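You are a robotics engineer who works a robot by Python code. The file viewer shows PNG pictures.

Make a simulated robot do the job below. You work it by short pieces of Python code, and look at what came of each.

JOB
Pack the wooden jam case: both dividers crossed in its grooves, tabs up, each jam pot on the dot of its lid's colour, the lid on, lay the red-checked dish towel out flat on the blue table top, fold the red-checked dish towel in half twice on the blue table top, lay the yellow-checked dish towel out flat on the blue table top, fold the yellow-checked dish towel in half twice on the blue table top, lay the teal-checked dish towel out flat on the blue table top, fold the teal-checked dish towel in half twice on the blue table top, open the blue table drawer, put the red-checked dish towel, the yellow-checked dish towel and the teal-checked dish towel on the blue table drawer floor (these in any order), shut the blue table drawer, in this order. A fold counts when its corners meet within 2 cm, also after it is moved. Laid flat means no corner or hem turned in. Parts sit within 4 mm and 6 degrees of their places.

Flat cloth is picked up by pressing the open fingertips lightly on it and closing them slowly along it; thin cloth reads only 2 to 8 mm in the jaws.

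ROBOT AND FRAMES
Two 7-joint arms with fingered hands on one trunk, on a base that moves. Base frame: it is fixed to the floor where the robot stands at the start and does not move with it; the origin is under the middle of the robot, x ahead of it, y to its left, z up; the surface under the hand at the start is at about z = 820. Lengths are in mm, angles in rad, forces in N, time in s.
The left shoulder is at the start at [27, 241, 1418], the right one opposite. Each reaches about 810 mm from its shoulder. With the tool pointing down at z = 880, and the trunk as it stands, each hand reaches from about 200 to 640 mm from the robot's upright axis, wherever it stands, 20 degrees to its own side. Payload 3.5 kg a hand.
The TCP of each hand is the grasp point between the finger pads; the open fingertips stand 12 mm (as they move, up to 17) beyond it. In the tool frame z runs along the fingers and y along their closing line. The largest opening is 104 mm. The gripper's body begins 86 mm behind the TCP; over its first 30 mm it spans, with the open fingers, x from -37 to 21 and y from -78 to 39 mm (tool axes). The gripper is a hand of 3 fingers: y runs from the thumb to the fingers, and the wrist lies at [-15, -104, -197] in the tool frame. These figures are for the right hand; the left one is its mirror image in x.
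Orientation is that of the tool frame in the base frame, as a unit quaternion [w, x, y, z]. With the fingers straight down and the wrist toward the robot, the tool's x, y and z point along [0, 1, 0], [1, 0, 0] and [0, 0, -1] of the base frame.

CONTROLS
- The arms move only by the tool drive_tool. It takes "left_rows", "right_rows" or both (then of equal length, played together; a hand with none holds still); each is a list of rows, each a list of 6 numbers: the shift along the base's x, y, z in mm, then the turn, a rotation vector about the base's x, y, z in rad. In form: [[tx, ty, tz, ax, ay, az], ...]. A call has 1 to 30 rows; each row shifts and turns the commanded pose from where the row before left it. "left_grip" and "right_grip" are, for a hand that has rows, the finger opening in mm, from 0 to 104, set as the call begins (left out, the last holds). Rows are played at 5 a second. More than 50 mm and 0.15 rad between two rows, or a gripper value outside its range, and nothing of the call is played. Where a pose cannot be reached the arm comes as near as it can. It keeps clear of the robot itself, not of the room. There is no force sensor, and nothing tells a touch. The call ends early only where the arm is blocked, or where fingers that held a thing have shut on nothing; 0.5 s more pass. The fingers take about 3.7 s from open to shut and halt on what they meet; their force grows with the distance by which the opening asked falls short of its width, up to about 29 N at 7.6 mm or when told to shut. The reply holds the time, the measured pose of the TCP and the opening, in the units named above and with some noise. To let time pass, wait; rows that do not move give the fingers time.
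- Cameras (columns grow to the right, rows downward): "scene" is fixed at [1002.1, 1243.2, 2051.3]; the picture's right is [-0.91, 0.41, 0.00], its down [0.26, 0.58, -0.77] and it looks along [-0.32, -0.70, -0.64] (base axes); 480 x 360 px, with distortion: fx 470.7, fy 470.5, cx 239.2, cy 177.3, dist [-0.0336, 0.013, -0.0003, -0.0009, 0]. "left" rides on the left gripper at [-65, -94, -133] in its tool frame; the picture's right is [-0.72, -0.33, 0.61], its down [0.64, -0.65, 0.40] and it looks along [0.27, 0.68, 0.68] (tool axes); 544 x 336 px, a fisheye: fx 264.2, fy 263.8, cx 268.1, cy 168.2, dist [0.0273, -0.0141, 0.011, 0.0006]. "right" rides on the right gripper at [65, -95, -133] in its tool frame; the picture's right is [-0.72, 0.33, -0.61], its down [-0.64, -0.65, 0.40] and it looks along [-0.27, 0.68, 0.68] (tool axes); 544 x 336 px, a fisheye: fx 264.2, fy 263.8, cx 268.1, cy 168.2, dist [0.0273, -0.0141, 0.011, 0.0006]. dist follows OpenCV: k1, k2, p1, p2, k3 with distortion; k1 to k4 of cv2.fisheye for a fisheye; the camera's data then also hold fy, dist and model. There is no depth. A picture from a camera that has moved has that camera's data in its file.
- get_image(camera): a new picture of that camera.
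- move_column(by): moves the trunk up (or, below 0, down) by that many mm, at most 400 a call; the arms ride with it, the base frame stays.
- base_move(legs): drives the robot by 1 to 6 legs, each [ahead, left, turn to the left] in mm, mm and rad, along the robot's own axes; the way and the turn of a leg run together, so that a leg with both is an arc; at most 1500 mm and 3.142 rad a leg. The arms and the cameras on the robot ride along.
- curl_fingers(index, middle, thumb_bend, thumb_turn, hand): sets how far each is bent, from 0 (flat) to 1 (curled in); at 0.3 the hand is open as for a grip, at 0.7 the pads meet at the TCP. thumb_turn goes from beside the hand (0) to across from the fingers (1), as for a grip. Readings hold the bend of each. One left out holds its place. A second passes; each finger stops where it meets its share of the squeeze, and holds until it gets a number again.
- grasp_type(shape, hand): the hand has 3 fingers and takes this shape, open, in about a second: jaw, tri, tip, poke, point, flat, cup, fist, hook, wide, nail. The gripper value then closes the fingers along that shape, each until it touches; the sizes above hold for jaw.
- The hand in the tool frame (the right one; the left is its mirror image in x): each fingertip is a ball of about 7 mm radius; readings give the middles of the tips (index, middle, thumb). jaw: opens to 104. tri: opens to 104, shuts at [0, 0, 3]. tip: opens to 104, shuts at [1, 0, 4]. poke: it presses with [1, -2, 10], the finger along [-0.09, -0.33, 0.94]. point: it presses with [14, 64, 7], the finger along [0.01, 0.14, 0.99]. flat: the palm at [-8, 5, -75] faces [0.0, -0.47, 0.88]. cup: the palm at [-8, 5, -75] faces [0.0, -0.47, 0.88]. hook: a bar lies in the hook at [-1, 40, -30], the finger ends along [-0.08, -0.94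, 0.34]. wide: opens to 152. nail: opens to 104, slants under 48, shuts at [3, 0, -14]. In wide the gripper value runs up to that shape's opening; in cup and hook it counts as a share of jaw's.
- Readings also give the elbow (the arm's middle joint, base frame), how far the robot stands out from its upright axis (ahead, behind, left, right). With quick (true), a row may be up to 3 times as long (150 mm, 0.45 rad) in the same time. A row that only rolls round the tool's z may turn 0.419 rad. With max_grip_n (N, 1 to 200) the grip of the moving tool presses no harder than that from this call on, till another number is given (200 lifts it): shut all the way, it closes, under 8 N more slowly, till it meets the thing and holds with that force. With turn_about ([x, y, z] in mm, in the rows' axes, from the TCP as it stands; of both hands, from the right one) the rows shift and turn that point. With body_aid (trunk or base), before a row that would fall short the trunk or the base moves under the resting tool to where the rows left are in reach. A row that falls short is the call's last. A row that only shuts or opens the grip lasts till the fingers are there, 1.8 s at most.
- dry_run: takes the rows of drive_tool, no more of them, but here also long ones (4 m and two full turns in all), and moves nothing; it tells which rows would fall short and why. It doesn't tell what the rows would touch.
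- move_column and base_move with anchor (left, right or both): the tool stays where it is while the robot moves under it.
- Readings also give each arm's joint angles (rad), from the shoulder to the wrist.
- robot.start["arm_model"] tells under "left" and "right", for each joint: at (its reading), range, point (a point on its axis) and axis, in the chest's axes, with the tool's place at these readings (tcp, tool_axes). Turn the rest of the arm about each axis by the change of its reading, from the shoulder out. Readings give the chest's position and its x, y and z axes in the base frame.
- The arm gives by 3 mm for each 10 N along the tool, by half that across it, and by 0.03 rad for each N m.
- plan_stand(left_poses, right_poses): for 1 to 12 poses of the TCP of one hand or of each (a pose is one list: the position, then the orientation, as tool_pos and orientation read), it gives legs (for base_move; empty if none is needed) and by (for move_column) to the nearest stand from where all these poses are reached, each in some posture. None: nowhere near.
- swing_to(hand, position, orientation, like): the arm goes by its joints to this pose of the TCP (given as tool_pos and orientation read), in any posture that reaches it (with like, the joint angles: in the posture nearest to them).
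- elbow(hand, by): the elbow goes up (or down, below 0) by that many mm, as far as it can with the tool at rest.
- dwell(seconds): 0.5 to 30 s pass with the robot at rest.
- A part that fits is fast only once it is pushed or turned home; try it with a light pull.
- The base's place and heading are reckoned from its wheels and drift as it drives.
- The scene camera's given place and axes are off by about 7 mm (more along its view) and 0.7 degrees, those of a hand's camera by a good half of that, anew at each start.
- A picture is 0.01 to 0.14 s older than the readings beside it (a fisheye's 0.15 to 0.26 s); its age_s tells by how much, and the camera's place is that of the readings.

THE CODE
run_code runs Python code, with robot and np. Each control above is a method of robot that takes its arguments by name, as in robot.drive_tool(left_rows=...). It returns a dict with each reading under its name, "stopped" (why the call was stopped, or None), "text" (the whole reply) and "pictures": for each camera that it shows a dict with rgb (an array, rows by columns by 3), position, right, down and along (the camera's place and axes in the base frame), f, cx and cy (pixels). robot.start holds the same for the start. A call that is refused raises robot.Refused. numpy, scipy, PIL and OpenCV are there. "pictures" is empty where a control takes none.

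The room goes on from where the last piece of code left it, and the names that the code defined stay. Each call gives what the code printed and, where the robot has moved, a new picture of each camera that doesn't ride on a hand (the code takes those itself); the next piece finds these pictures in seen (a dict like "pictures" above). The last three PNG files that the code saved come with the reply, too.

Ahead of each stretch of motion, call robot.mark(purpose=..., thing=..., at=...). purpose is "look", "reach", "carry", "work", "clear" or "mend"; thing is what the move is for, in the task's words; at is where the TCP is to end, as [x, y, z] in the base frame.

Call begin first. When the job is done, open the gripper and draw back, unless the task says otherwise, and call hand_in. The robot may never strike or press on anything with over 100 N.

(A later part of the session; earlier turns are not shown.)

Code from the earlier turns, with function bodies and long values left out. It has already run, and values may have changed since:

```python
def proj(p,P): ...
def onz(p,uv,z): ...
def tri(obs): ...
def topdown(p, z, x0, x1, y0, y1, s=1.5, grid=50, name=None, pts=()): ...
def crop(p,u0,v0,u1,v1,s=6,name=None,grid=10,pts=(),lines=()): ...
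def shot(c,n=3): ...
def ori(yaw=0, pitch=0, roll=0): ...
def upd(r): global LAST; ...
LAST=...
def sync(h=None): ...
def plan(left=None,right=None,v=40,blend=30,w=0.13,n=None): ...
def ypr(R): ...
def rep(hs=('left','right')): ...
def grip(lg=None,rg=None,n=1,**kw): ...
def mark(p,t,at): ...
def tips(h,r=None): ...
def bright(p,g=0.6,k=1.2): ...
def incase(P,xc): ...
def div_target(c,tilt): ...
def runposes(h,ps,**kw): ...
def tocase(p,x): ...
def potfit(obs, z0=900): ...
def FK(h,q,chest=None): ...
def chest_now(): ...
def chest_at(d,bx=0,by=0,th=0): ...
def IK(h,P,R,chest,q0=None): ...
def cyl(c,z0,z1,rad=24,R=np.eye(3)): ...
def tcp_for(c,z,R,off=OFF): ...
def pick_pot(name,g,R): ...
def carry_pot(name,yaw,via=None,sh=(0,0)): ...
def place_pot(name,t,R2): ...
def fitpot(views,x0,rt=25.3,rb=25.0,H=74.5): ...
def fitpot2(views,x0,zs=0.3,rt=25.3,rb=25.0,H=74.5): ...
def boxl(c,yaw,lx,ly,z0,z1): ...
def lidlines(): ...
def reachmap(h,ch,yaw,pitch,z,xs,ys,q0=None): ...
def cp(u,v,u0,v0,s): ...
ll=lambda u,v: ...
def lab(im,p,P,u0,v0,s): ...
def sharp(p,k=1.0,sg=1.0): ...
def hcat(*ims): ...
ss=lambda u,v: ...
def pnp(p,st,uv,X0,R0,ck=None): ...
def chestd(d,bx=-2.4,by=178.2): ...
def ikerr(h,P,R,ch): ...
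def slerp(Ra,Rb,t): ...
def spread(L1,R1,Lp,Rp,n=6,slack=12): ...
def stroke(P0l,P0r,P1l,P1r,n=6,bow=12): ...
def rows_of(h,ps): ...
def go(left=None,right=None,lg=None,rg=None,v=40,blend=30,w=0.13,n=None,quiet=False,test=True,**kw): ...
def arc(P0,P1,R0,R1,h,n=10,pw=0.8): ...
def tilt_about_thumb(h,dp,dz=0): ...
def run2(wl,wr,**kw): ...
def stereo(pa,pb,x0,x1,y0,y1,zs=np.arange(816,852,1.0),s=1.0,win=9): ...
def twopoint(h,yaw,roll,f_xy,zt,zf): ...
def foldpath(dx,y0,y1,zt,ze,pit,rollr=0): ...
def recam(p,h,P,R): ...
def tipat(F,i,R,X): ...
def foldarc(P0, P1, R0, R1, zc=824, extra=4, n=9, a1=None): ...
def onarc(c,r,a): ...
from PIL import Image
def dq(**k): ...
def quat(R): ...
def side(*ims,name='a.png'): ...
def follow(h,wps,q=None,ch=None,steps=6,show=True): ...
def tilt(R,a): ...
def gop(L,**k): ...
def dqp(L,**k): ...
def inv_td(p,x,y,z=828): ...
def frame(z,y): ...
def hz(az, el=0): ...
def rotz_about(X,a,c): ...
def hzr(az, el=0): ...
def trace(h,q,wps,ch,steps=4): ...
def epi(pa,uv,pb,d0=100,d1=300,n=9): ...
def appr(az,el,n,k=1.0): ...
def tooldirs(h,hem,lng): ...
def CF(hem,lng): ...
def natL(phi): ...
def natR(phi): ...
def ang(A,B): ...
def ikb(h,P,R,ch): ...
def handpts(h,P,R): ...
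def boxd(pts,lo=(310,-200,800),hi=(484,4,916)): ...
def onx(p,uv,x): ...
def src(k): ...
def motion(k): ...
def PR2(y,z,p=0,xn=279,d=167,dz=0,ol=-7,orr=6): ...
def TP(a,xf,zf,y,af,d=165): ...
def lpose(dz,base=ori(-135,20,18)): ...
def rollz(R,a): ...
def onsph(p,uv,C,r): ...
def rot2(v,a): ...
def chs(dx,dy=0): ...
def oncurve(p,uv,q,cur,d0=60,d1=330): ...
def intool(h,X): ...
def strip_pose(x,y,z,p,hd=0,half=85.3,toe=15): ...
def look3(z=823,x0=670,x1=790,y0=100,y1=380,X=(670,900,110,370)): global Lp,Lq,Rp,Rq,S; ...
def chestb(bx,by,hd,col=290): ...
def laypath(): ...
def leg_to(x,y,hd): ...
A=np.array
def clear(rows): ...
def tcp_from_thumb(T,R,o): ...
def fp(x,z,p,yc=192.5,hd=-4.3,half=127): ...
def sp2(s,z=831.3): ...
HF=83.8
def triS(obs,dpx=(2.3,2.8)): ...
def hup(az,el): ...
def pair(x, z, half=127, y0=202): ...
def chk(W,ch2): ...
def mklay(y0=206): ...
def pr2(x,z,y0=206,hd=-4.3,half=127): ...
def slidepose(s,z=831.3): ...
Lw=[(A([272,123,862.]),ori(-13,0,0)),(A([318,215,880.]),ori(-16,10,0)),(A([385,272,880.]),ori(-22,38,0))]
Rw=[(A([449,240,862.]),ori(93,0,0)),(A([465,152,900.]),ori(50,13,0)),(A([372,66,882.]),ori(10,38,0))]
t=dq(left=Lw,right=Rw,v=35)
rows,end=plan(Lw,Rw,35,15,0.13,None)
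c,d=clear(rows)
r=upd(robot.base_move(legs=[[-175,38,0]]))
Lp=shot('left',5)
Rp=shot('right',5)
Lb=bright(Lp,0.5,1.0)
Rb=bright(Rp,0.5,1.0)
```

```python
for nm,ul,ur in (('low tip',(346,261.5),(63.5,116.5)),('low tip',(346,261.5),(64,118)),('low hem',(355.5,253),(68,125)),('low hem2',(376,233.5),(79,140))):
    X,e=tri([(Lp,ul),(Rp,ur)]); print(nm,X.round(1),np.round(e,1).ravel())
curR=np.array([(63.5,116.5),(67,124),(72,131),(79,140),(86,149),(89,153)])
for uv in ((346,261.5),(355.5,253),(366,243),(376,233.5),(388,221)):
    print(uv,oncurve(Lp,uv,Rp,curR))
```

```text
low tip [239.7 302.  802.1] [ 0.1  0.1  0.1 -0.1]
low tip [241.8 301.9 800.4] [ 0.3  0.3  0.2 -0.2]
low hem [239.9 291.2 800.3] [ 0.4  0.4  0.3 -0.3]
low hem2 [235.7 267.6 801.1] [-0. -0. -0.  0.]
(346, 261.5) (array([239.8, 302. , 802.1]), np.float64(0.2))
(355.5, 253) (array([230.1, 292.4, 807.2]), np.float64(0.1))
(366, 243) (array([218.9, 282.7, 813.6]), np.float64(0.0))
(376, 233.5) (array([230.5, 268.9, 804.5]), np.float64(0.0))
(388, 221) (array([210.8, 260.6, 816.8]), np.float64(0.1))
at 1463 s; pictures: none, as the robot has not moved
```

```python
RL=ori(-20,70,0); RR=ori(11,70,0)
fL,fR=249.3,234.8; yL,yR=282.,115.
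Lw=[(tcp_from_thumb((fL-75,yL+24,803),ori(-21,62,0),48),ori(-21,62,0)),(tcp_from_thumb((fL-48,yL+12,783),RL,48),RL),(tcp_from_thumb((fL-6,yL,783),RL,48),RL)]
Rw=[(tcp_from_thumb((fR-75,yR-10,798),ori(11,62,0),48),ori(11,62,0)),(tcp_from_thumb((fR-48,yR-6,779),RR,48),RR),(tcp_from_thumb((fR-5,yR,780),RR,48),RR)]
print(dq(left=Lw,right=Rw,v=16))
mark('reach','teal-checked dish towel',Rw[-1][0])
go(left=Lw,right=Rw,v=16,blend=8)
print(tips('left').round(1),tips('right').round(1))
Lp=shot('left');Rp=shot('right')
Lb=bright(Lp,0.55,1.0); Rb=bright(Rp,0.55,1.0)
side(crop(Lb,220,140,400,320,4,None),crop(Rb,140,140,320,320,4,None),name='a.png')
side(crop(Lb,430,50,530,150,7,None),crop(Rb,35,35,135,135,7,None),name='b.png')
```

```text
every row is in reach
t 1466.9 rows 10 stopped None
left [251.  279.3 813.9] [-20.1  69.9   0.1] w 47.0 err [ 0.1  0.1 -0.2] [0.1 0.1 0. ] q [0.14, 0.22, -0.38, 1.65, 0.32, 0.35, -0.14] elb [-209.0, 471.0, 827.0]
right [237.8 116.7 811.1] [10.8 70.2  0.1] w 47.7 err [0.  0.1 0. ] [ 0.1 -0.2 -0.1] q [0.89, 0.48, -1.67, 1.62, -1.31, -1.34, 2.08] elb [-47.0, -180.0, 906.0]
[[262.5 268.1 842.3]
 [268.5 284.3 841.5]
 [243.4 282.2 783.1]] [[251.  125.  839. ]
 [254.9 108.6 840.4]
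 [230.3 115.7 779.4]]
at 1467 s; pictures: scene, a.png, b.png
```

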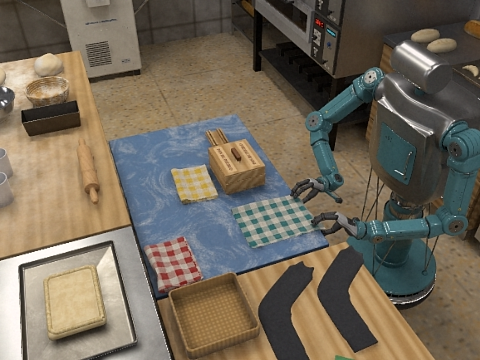

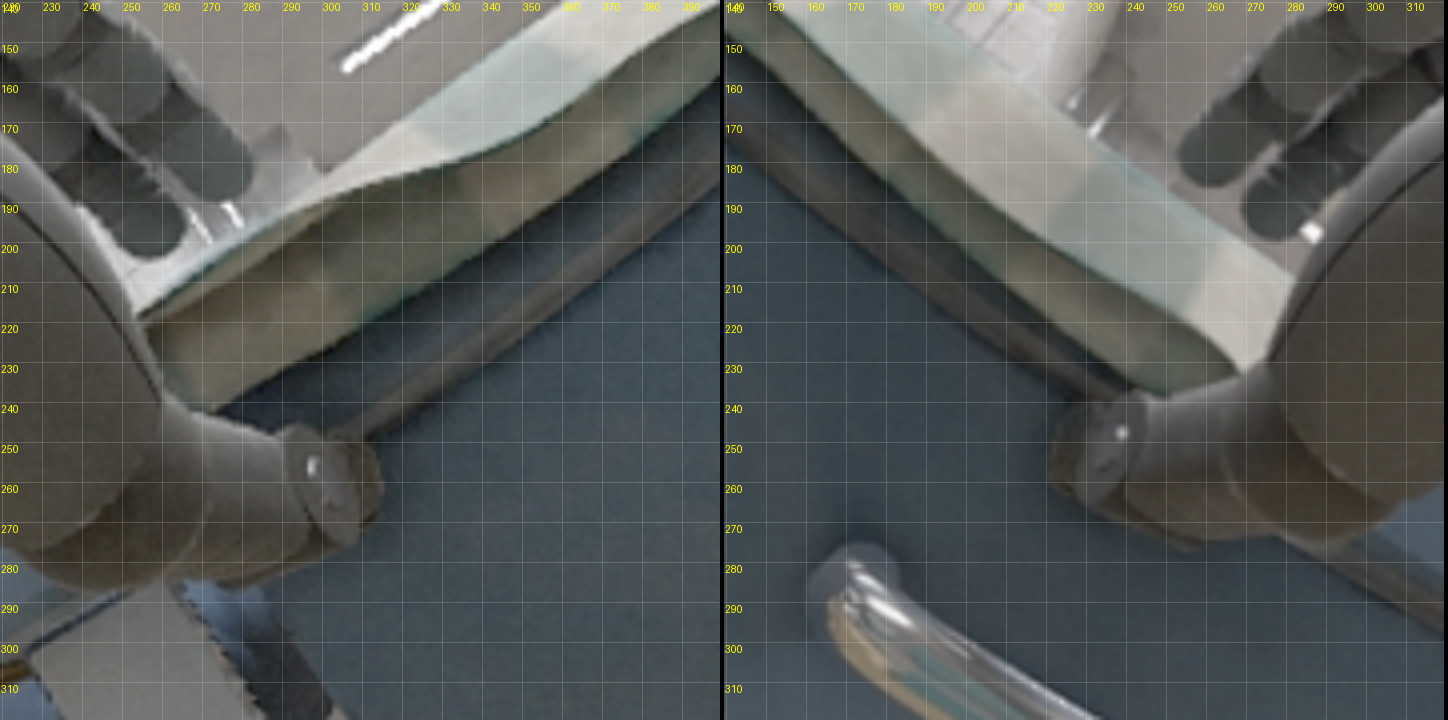

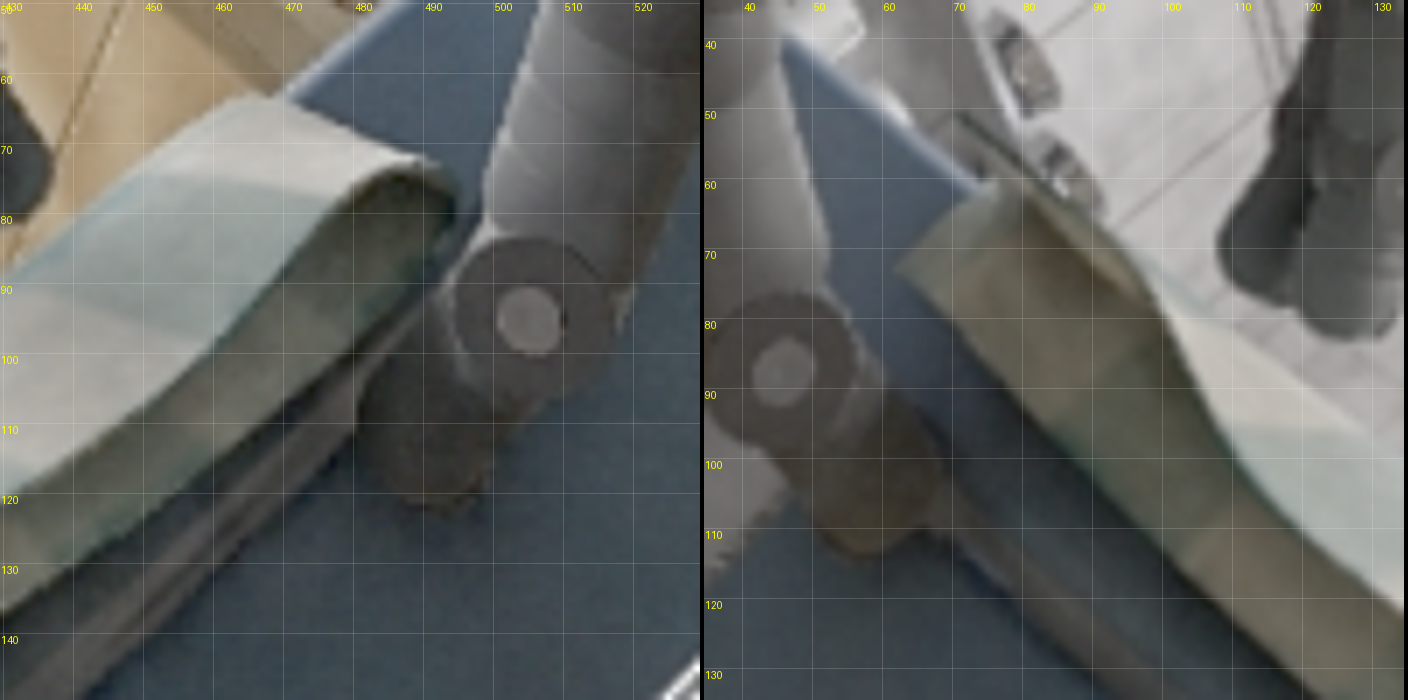

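```python
curR=np.array([(160,168),(180,187.5),(200,206),(220,222),(238,235),(246,240),(256,246)])
for uv in ((493,84),(489,90),(480,99.5),(470,108),(455,119)):
    print('R',uv,oncurve(Lp,uv,Rp,curR))
curL=np.array([(262,248),(273,242.5),(290,233),(310,222),(330,209),(350,196),(370,182)])
for uv in ((61.5,73),(66,78.5),(72,85),(80,92.5),(90,102)):
    print('L',uv,oncurve(Rp,uv,Lp,curL))
# table lower edge
curR2=np.array([(160,179),(180,197),(200,213),(225,233)])
for uv in ((478,103),(460,121)): print('edge',oncurve(Lp,uv,Rp,curR2))
print([onz(Lp,u,792).round(1) for u in ((310,240),(350,212),(390,180))],[onz(Rp,u,792).round(1) for u in ((225,233),(180,197))])
```

```text
R (493, 84) (array([170.2, 169.7, 784.6]), np.float64(1.5))
R (489, 90) (array([222.1, 111.4, 790.1]), np.float64(0.1))
R (480, 99.5) (array([225.5, 122.3, 790.1]), np.float64(0.0))
R (470, 108) (array([208. , 153.9, 788.4]), np.float64(0.0))
R (455, 119) (array([279.8, 105.2, 798.8]), np.float64(0.0))
L (61.5, 73) (array([237.6, 297.3, 801.1]), np.float64(0.2))
L (66, 78.5) (array([241.8, 293.2, 801.2]), np.float64(0.1))
L (72, 85) (array([249.4, 290. , 802.2]), np.float64(0.0))
L (80, 92.5) (array([276.8, 298.6, 807.6]), np.float64(0.1))
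L (90, 102) (array([315.1, 308.1, 814.9]), np.float64(0.1))
edge (array([185.7, 169.8, 784.9]), np.float64(4.4))
edge (array([201.7, 173.1, 786.1]), np.float64(1.8))
[array([260.5, 271.3, 792. ]), array([261.9, 239. , 792. ]), array([254.1, 205.7, 792. ])] [array([267.7, 122.1, 792. ]), array([256.5, 164.4, 792. ])]
at 1467 s; pictures: none, as the robot has not moved
```

```python
Lw=[(tcp_from_thumb(T,RL,48),RL) for T in ((242.6,yL+0.3,787),(240.6,yL+0.3,794),(239.3,yL+0.3,816))]
Rw=[(tcp_from_thumb(T,RR,48),RR) for T in ((229.5,yR-0.5,785.5),(226.3,yR-0.5,791.5),(225,yR-0.5,816))]
mark('reach','teal-checked dish towel',Rw[-1][0])
go(left=Lw,right=Rw,v=6,blend=2)
print(tips('left').round(1),tips('right').round(1))
Lp=shot('left');Rp=shot('right');S=shot('scene',8)
Lb=bright(Lp,0.55,1.0); Rb=bright(Rp,0.55,1.0)
side(crop(Lb,220,160,400,320,4,None),crop(Rb,140,160,320,320,4,None),name='a.png')
side(crop(Lb,430,40,540,150,7,None),crop(Rb,25,30,135,140,7,None),name='b.png')
```

```text
t 1468.9 rows 8 stopped None
left [246.7 280.1 846.9] [-19.8  69.9  -0. ] w 47.7 err [-0.2  0.6 -0.2] [0.  0.1 0.1] q [0.11, 0.21, -0.34, 1.79, 0.32, 0.23, -0.16] elb [-217.0, 470.0, 827.0]
right [232.4 115.6 847.3] [11. 70.  0.] w 47.9 err [-0.6 -0.5  0.2] [ 0. -0.  0.] q [0.92, 0.53, -1.66, 1.78, -1.25, -1.34, 1.97] elb [-43.0, -195.0, 918.0]
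[[258.2 268.9 875.3]
 [264.2 285.1 874.5]
 [239.  283.  816.1]] [[245.6 124.  875.2]
 [249.6 107.5 876.5]
 [224.8 114.5 815.6]]
at 1469 s; pictures: scene, a.png, b.png
```

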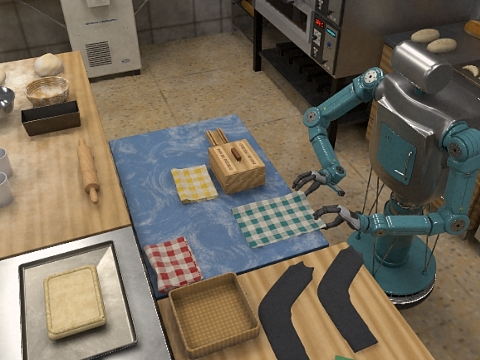

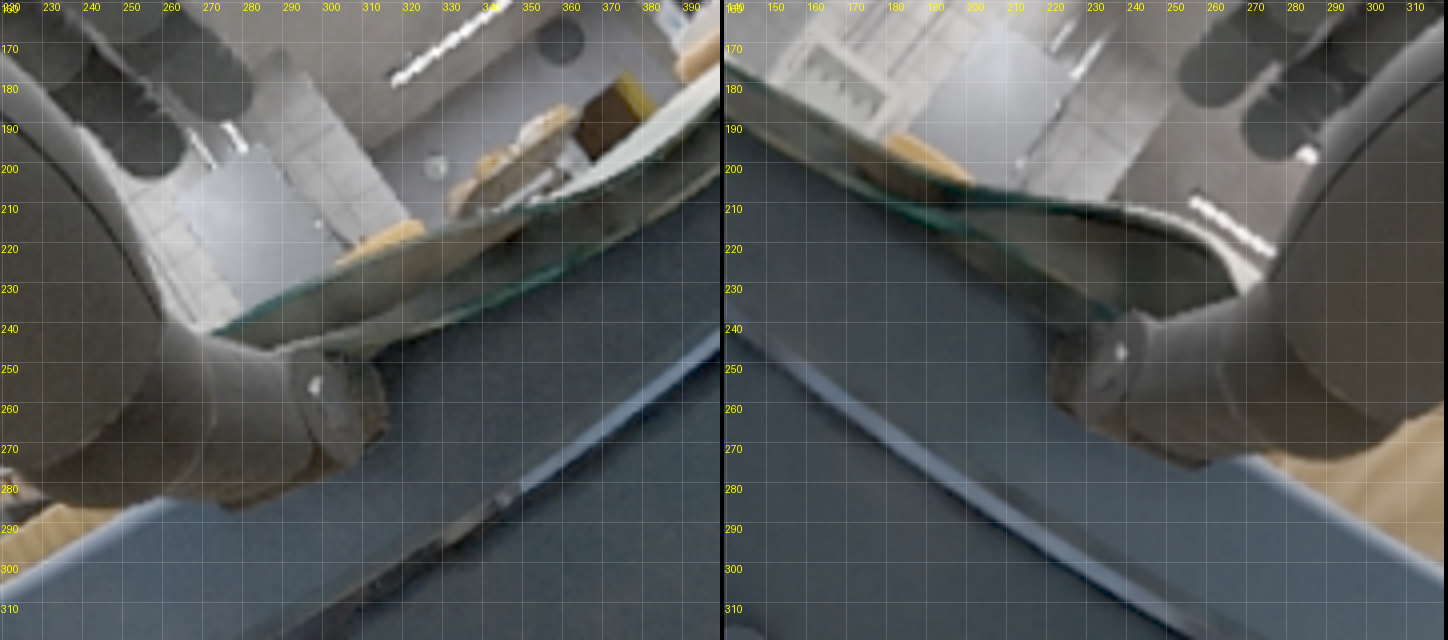

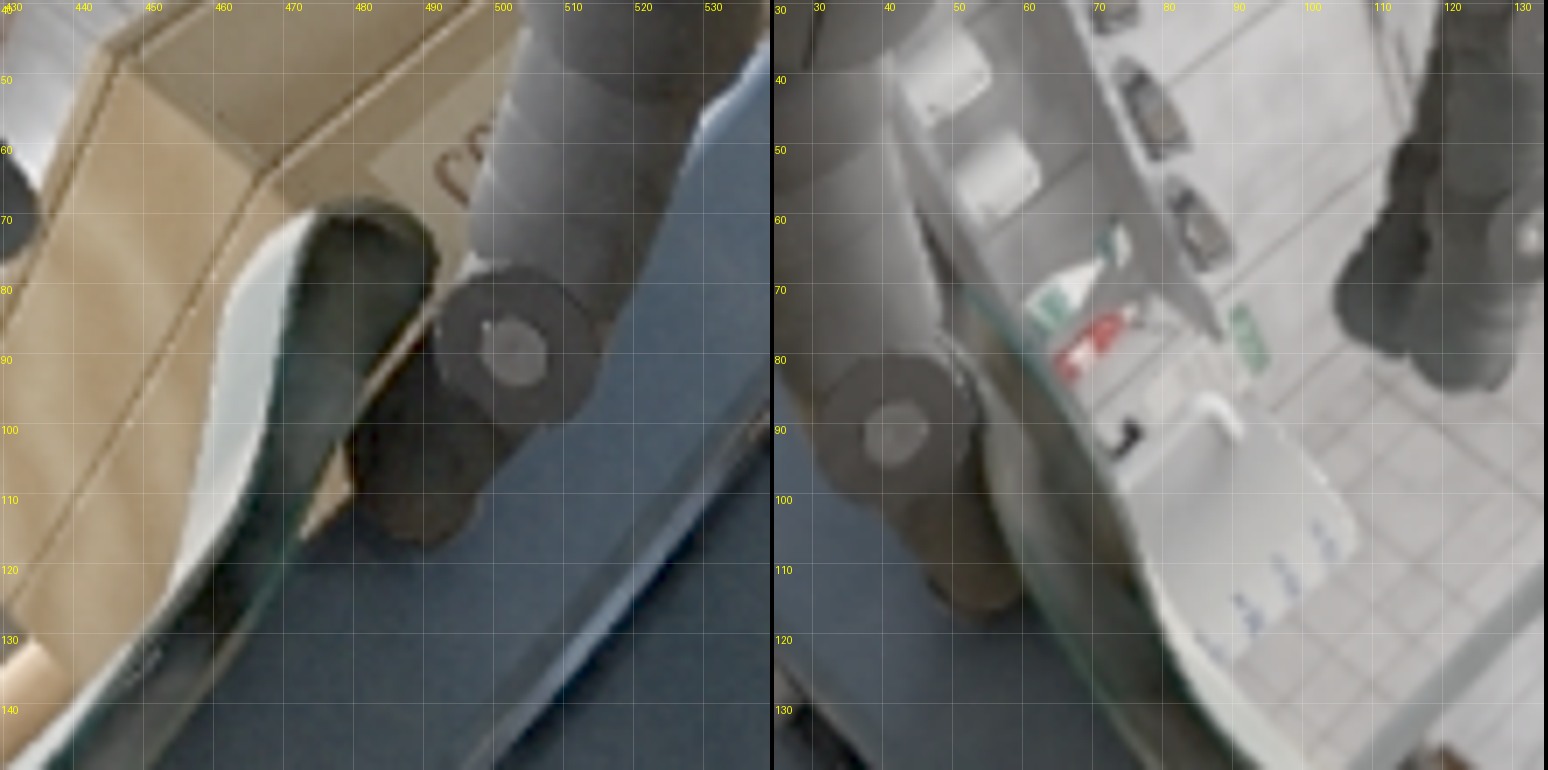

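```python
mark('reach','teal-checked dish towel',[225,116.5,831])
go(left=[(A([242.,279.,834.]),RL)],right=[(A([225.,116.5,831.]),RR)],lg=0,rg=0,n=8,max_grip_n=20)
grip(lg=0,rg=0,n=1)
print(tips('left').round(1),tips('right').round(1))
Lp=shot('left');Rp=shot('right');S=shot('scene',8)
Lb=bright(Lp,0.55,1.0); Rb=bright(Rp,0.55,1.0)
side(crop(Lb,220,140,400,280,4,None),crop(Rb,140,140,320,280,4,None),name='a.png')
side(crop(Lb,430,40,540,150,7,None),crop(Rb,25,20,135,130,7,None),name='b.png')
topdown(S,823,180,900,-250,400,1.6,name='c.png')
```

```text
t 1471.0 rows 8 stopped None
left [240.5 279.1 833. ] [-19.8  69.6  -0. ] w 0.0 err [-1.5  0.1 -1. ] [0.1 0.4 0.2] q [0.1, 0.22, -0.35, 1.76, 0.31, 0.27, -0.16] elb [-222.0, 470.0, 827.0]
right [224.6 116.7 831. ] [11.  70.3 -0. ] w 0.0 err [-0.4  0.2  0. ] [ 0.  -0.3  0. ] q [0.89, 0.52, -1.67, 1.74, -1.29, -1.35, 2.0] elb [-48.0, -190.0, 910.0]
t 1471.8 stopped None [('left', 0.0, [239.6, 278.9, 833.2]), ('right', 0.0, [224.5, 116.5, 831.4])]
[[239.7 272.6 832.7]
 [246.6 287.9 832.2]
 [241.  279.3 819.7]] [[227.5 123.9 831.1]
 [231.2 104.  830.5]
 [224.2 117.1 818.9]]
at 1472 s; pictures: scene, a.png, b.png, c.png
```

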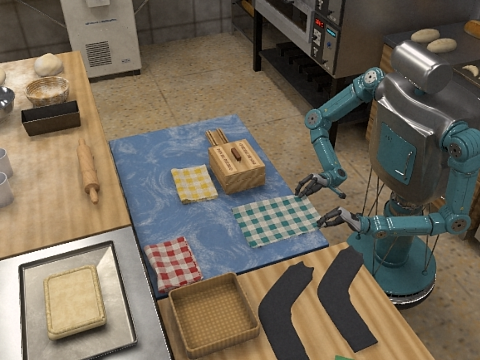

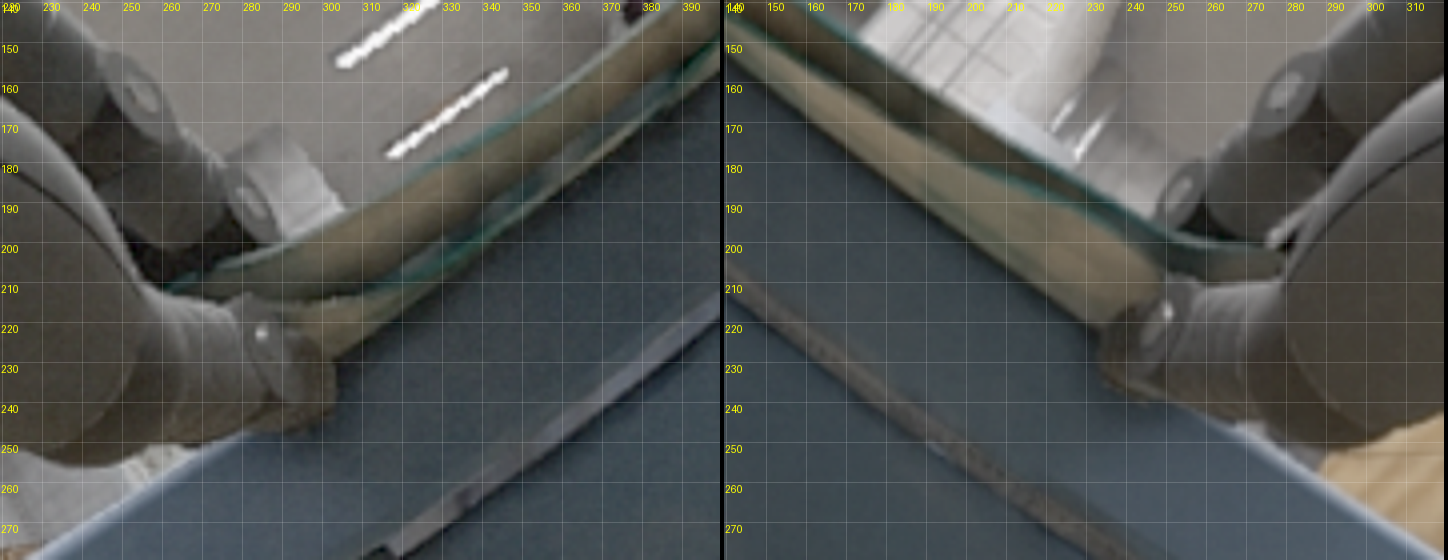

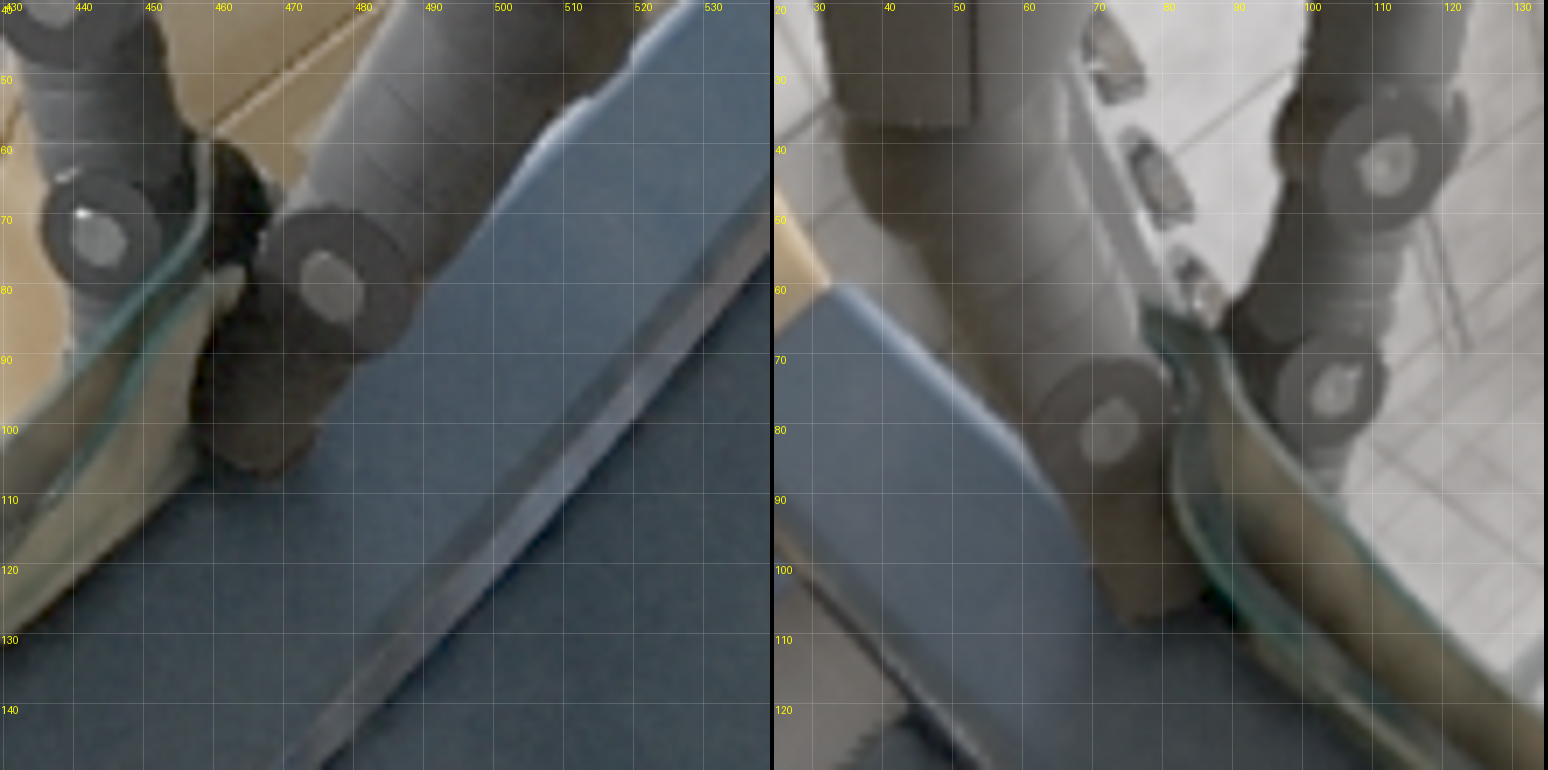

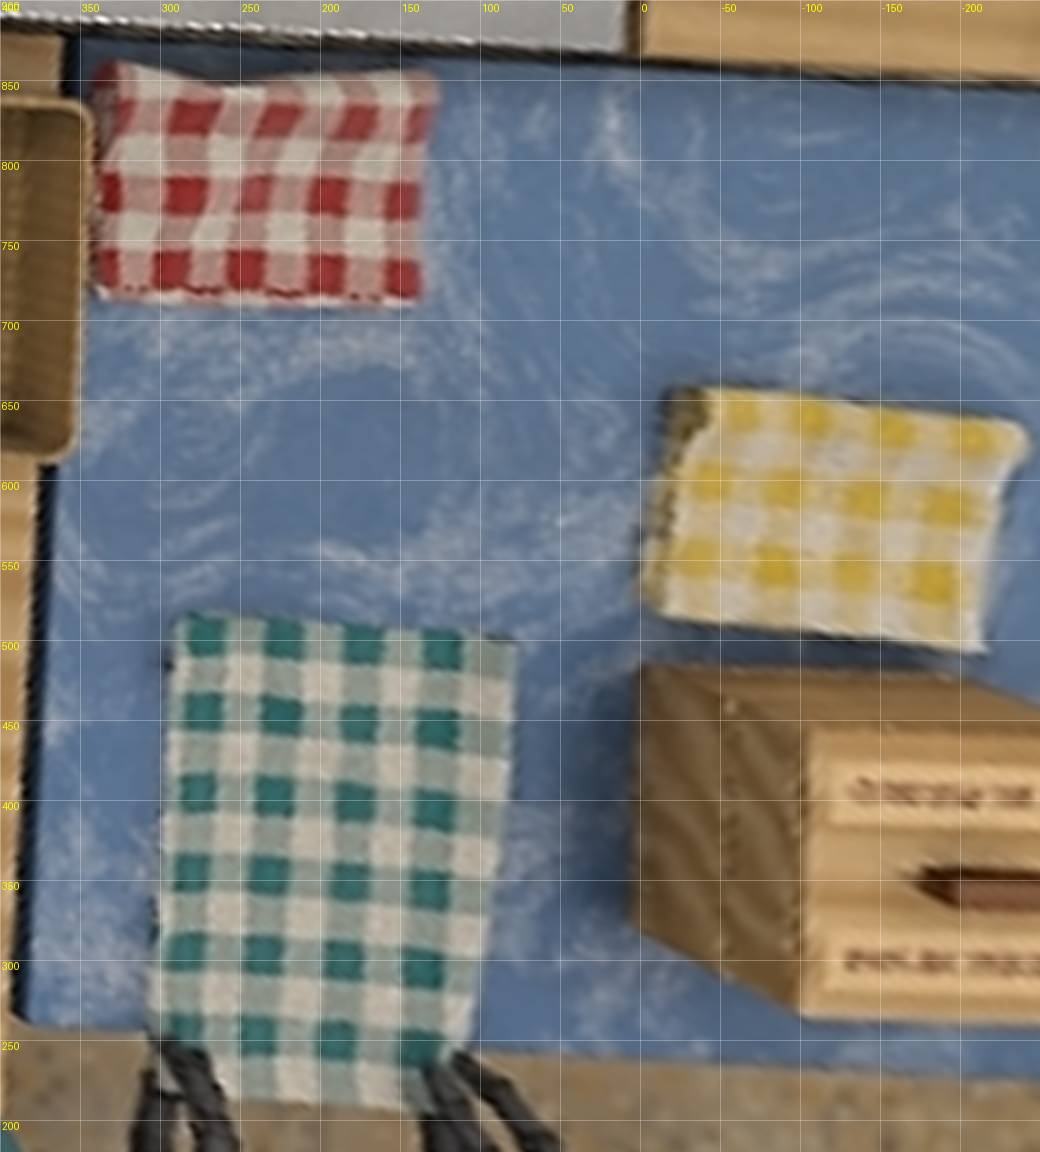

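```python
W=[strip_pose(230,197.5,852,66,-5,82),strip_pose(232,199,940,46,-4.5,HF),strip_pose(210,202,1040,24,-4,HF),strip_pose(195,205,1108,16,-4,HF)]
W2=[strip_pose(196,205,1044,14,-4,HF),strip_pose(300,201,1022,25,-4,HF),strip_pose(400,196,965,30,-4,HF),strip_pose(480,191,935,33,-4,HF)]
print(dq(left=[a for a,b in W+W2],right=[b for a,b in W+W2],v=35))
follow('right',[b for a,b in W+W2])
mark('carry','teal-checked dish towel',[190,120,1108])
gop(W,v=24,blend=20)
Lp=shot('left',1);Rp=shot('right',1);S=shot('scene',1)
side(Image.fromarray(Lp['rgb']),Image.fromarray(Rp['rgb']),name='b.png')
crop(S,260,90,400,260,6,'c.png')
```

```text
every row is in reach
   [222.85 115.81 852.  ] [ 0.89  0.53 -1.61  1.86 -1.17 -1.37  1.95] 0.0 [ -49. -194.  912.]
   [225.43 115.46 940.  ] [ 1.09  0.59 -1.39  2.26 -0.44 -1.45  1.56] 0.0 [ -12. -211.  962.]
   [ 204.15  118.4  1040.  ] [ 1.38  0.46 -1.    2.32  0.4  -1.81  1.38] 0.0 [  42. -179. 1031.]
   [ 189.15  121.4  1108.  ] [ 1.58  0.36 -0.85  2.19  0.73 -1.98  1.38] 0.0 [  65. -153. 1088.]
   [ 190.15  121.4  1044.  ] [ 1.43  0.42 -0.93  2.25  0.63 -1.89  1.41] 0.0 [  52. -168. 1047.]
   [ 294.15  117.4  1022.  ] [ 1.38  0.46 -1.04  1.99  0.37 -1.49  1.28] 0.0 [  42. -180. 1031.]
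   [394.15 112.4  965.  ] [ 1.33  0.39 -1.1   1.58  0.2  -1.07  1.24] 0.0 [  43. -159. 1012.]
   [474.15 107.4  935.  ] [ 1.37  0.24 -1.12  1.09  0.15 -0.72  1.21] 0.0 [  57. -113. 1019.]
t 1475.0 rows 14 stopped None
left [ 200.9  288.9 1108. ] [ -3.6  16.  -15. ] w 0.0 err [0.1 0.3 0. ] [-0.   0.   0.4] q [1.3, 0.36, -0.43, 2.23, 0.7, -2.01, 0.92] elb [50.0, 507.0, 1019.0]
right [ 188.1  121.4 1108.1] [-3.9 16.1 15. ] w 0.0 err [-1.1 -0.   0.1] [ 0.  -0.1  0.1] q [1.65, 0.41, -0.93, 2.2, 0.8, -1.92, 1.45] elb [62.0, -168.0, 1108.0]
at 1476 s; pictures: scene, b.png, c.png
```

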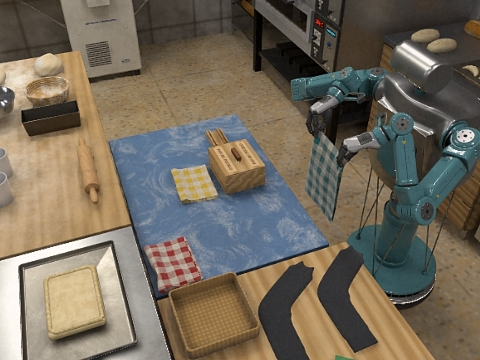

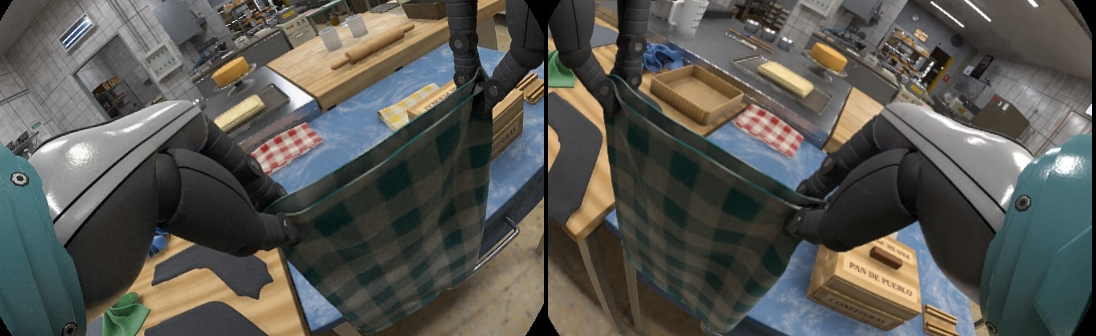

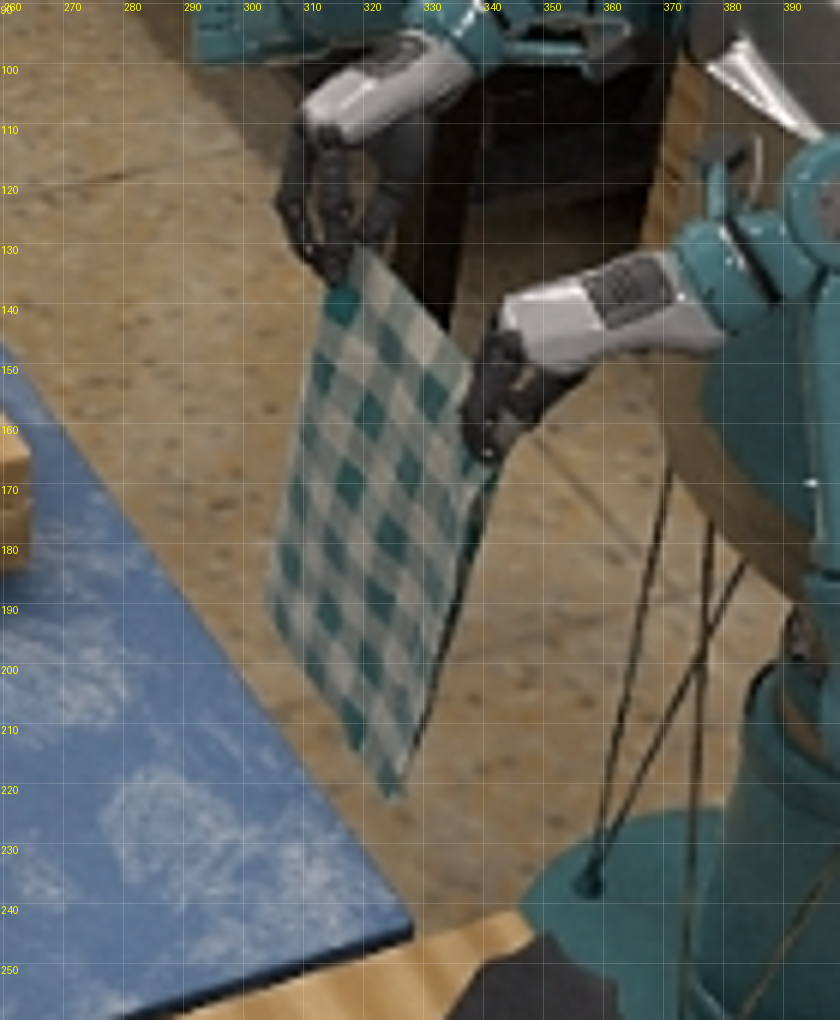

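```python
S=shot('scene',1); b=onz(S,(325,223),835); print(b.round(),onz(S,(304,193),835).round())
assert b[0]<240
mark('carry','teal-checked dish towel',[615,100,935])
gop(W2,v=16,blend=12)
Lp=shot('left',2);Rp=shot('right',2);S=shot('scene',3)
side(Image.fromarray(Lp['rgb']),Image.fromarray(Rp['rgb']),name='b.png')
crop(S,200,130,360,270,6,'c.png')
```

```text
[225. 303. 835.] [212. 130. 835.]
t 1483.0 rows 25 stopped None
left [486.1 274.9 934.8] [ -4.2  32.8 -14.8] w 0.0 err [ 0.3  0.3 -0.2] [ 0.2  0.2 -0.1] q [1.23, 0.23, -0.73, 1.04, 0.42, -0.59, 0.56] elb [49.0, 464.0, 991.0]
right [474.1 107.5 934.8] [-4.1 33.  14.9] w 0.0 err [-0.1  0.1 -0.2] [-0.   0.  -0.1] q [1.44, 0.26, -1.27, 1.1, 0.18, -0.71, 1.34] elb [62.0, -119.0, 1036.0]
at 1483 s; pictures: scene, b.png, c.png
```

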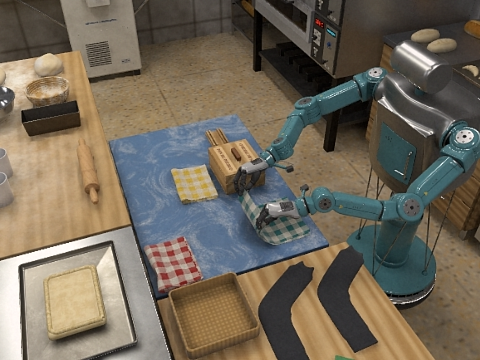

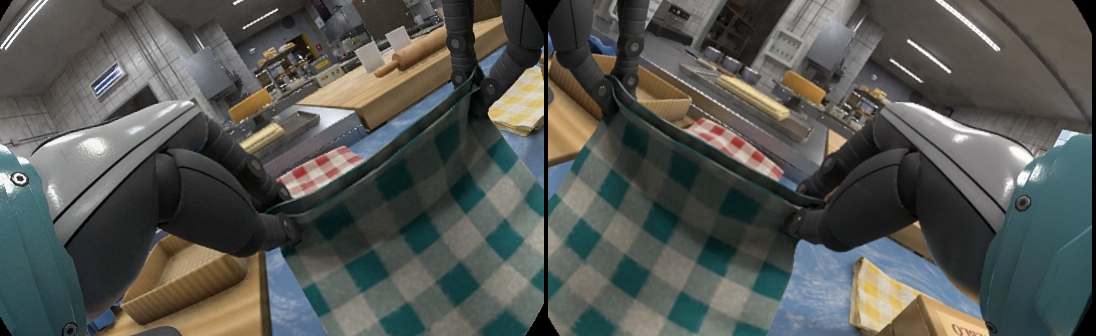

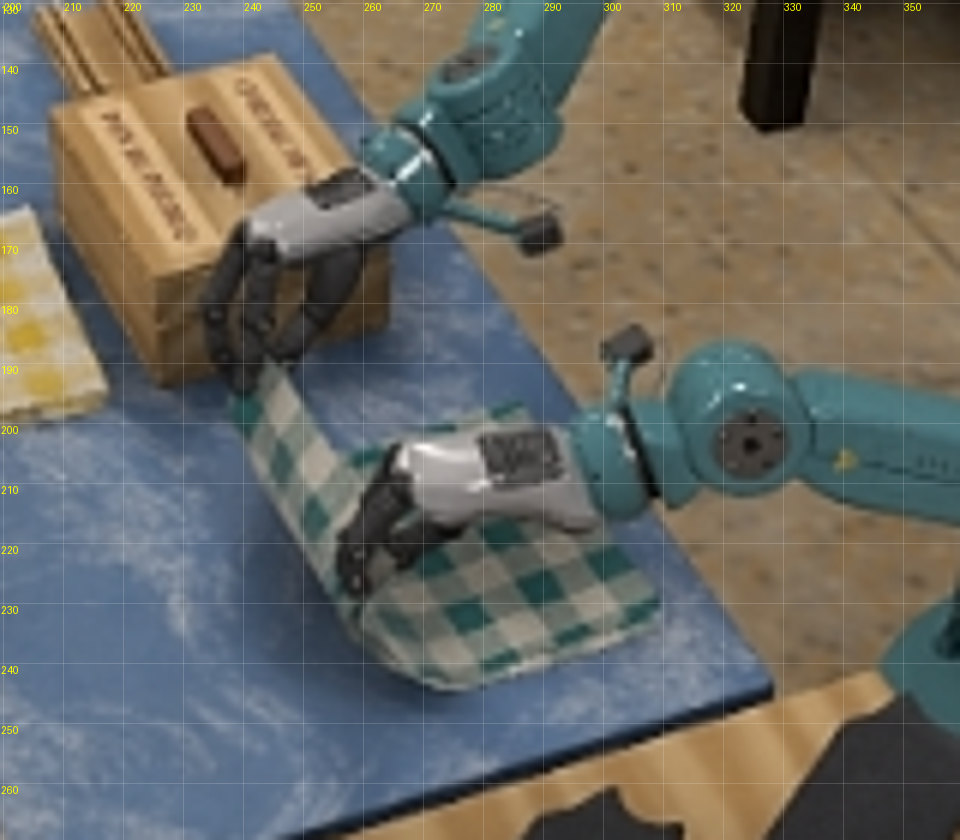

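```python
topdown(S,822,220,560,20,360,2.5,name='c.png')
X0=448
W=[strip_pose(X0,193,1015,33,-4,HF),strip_pose(X0+3,193,958,32,-4,HF),strip_pose(X0+6,193,920,31,-4,HF),strip_pose(X0-52,197,888,27,-4,HF),strip_pose(X0-83,199,862,25,-4,HF),strip_pose(X0-99,200,843,27,-4,HF)]
print(dq(left=[a for a,b in W],right=[b for a,b in W],v=25))
print([round(boxd(handpts('right',*w[1]))) for w in W])
follow('left',[a for a,b in W]);follow('right',[b for a,b in W])
print({k:v for k,v in LAST.items() if k not in('pictures','text')})
```

```text
every row is in reach
[125, 84, 61, 64, 61, 55]
   [ 453.85  276.6  1015.  ] [ 1.27  0.31 -0.69  1.33  0.43 -0.86  0.63] 0.0 [  50.  488. 1004.]
   [456.85 276.6  958.  ] [ 1.19  0.3  -0.71  1.27  0.39 -0.76  0.64] 0.0 [ 39. 485. 982.]
   [459.85 276.6  920.  ] [ 1.15  0.28 -0.72  1.2   0.38 -0.68  0.63] 0.0 [ 35. 479. 971.]
   [401.85 280.6  888.  ] [ 0.99  0.37 -0.71  1.48  0.32 -0.83  0.72] 0.0 [  2. 507. 938.]
   [370.85 282.6  862.  ] [ 0.89  0.41 -0.7   1.6   0.29 -0.86  0.76] 0.0 [-19. 518. 921.]
   [354.85 283.6  843.  ] [ 0.8   0.43 -0.69  1.65  0.2  -0.81  0.8 ] 0.0 [-40. 523. 905.]
   [ 442.15  109.4  1015.  ] [ 1.54  0.36 -1.24  1.36  0.32 -0.93  1.27] 0.0 [  64. -148. 1068.]
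   [445.15 109.4  958.  ] [ 1.45  0.34 -1.26  1.31  0.23 -0.86  1.33] 0.0 [  59. -143. 1041.]
   [448.15 109.4  920.  ] [ 1.4   0.32 -1.27  1.24  0.17 -0.8   1.36] 0.0 [  55. -136. 1025.]
   [390.15 113.4  888.  ] [ 1.31  0.41 -1.29  1.5   0.15 -0.96  1.42] 0.0 [  38. -162. 1004.]
   [359.15 115.4  862.  ] [ 1.25  0.44 -1.3   1.6   0.11 -1.01  1.47] 0.0 [  27. -172.  989.]
   [343.15 116.4  843.  ] [ 1.18  0.46 -1.32  1.65 -0.01 -1.02  1.53] 0.0 [  16. -176.  973.]
{'stopped': None, 't': 1483.0, 'left_tool_pos': [486.1, 274.9, 934.8], 'left_orientation': [0.289, 0.722, 0.621, 0.1], 'left_gripper_width': 0.0, 'left_shape': 'jaw', 'left_bend': [0.7, 0.72, 0.7, 1.0], 'left_fingertips': [[-8.4, 0.6, 4.4], [11.0, -1.1, 4.1], [-0.1, -10.3, 4.4]], 'left_joint angles': [1.234, 0.23, -0.733, 1.037, 0.422, -0.592, 0.565], 'left_elbow': [49.0, 464.0, 991.0], 'right_tool_pos': [474.1, 107.5, 934.8], 'right_orientation': [0.121, 0.671, 0.675, 0.283], 'right_gripper_width': 0.0, 'right_shape': 'jaw', 'right_bend': [0.7, 0.72, 0.69, 1.0], 'right_fingertips': [[6.7, 1.2, 4.2], [-12.0, -1.7, 3.3], [1.7, -11.5, 3.5]], 'right_joint angles': [1.438, 0.262, -1.269, 1.096, 0.178, -0.712, 1.335], 'right_elbow': [62.0, -119.0, 1036.0], "left joints allow a turn about the tool's z of": [0.175, -1.222], "right joints allow a turn about the tool's z of": [1.047, -1.222], 'trunk travel left (down, up)': [-222.0, 532.0], 'robot x, y, heading': [-309.2, 175.0, -0.004], 'stands out': [820.0, 240.0, 370.0, 370.0], 'chest position': [-240.0, 175.3, 1128.8], 'chest axes': [[0.9803, -0.0071, -0.1976], [0.0072, 1.0, 0.0], [0.1976, -0.0014, 0.9803]]}
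at 1483 s; pictures: scene, c.png
```

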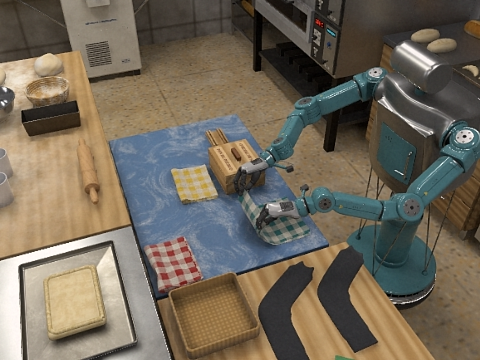

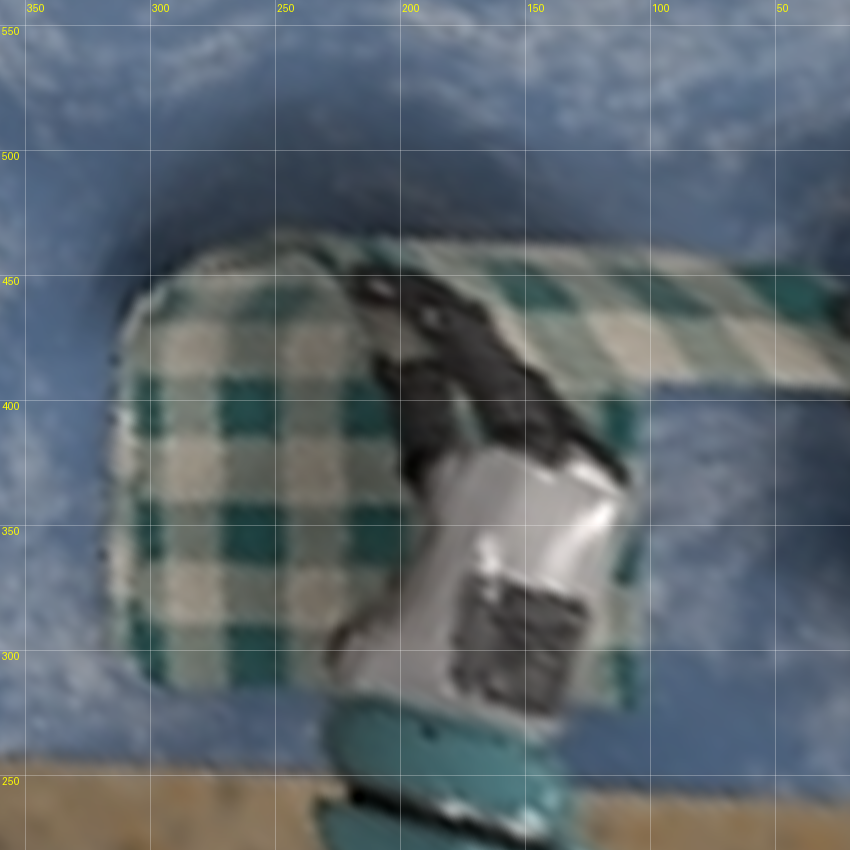

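```python
S=shot('scene',12)
crop(S,285,212,322,245,30,'c.png',grid=5)
Lp=shot('left',3);Rp=shot('right',3)
print(proj(Lp,A([290,300,822])),proj(Rp,A([290,300,822])))
side(topdown(Lp,822,220,560,20,360,2.2),topdown(Rp,822,220,560,20,360,2.2),name='a.png')
```

```text
[264468.1    610.9] [264468.1     328.67]
at 1483 s; pictures: c.png, a.png
```

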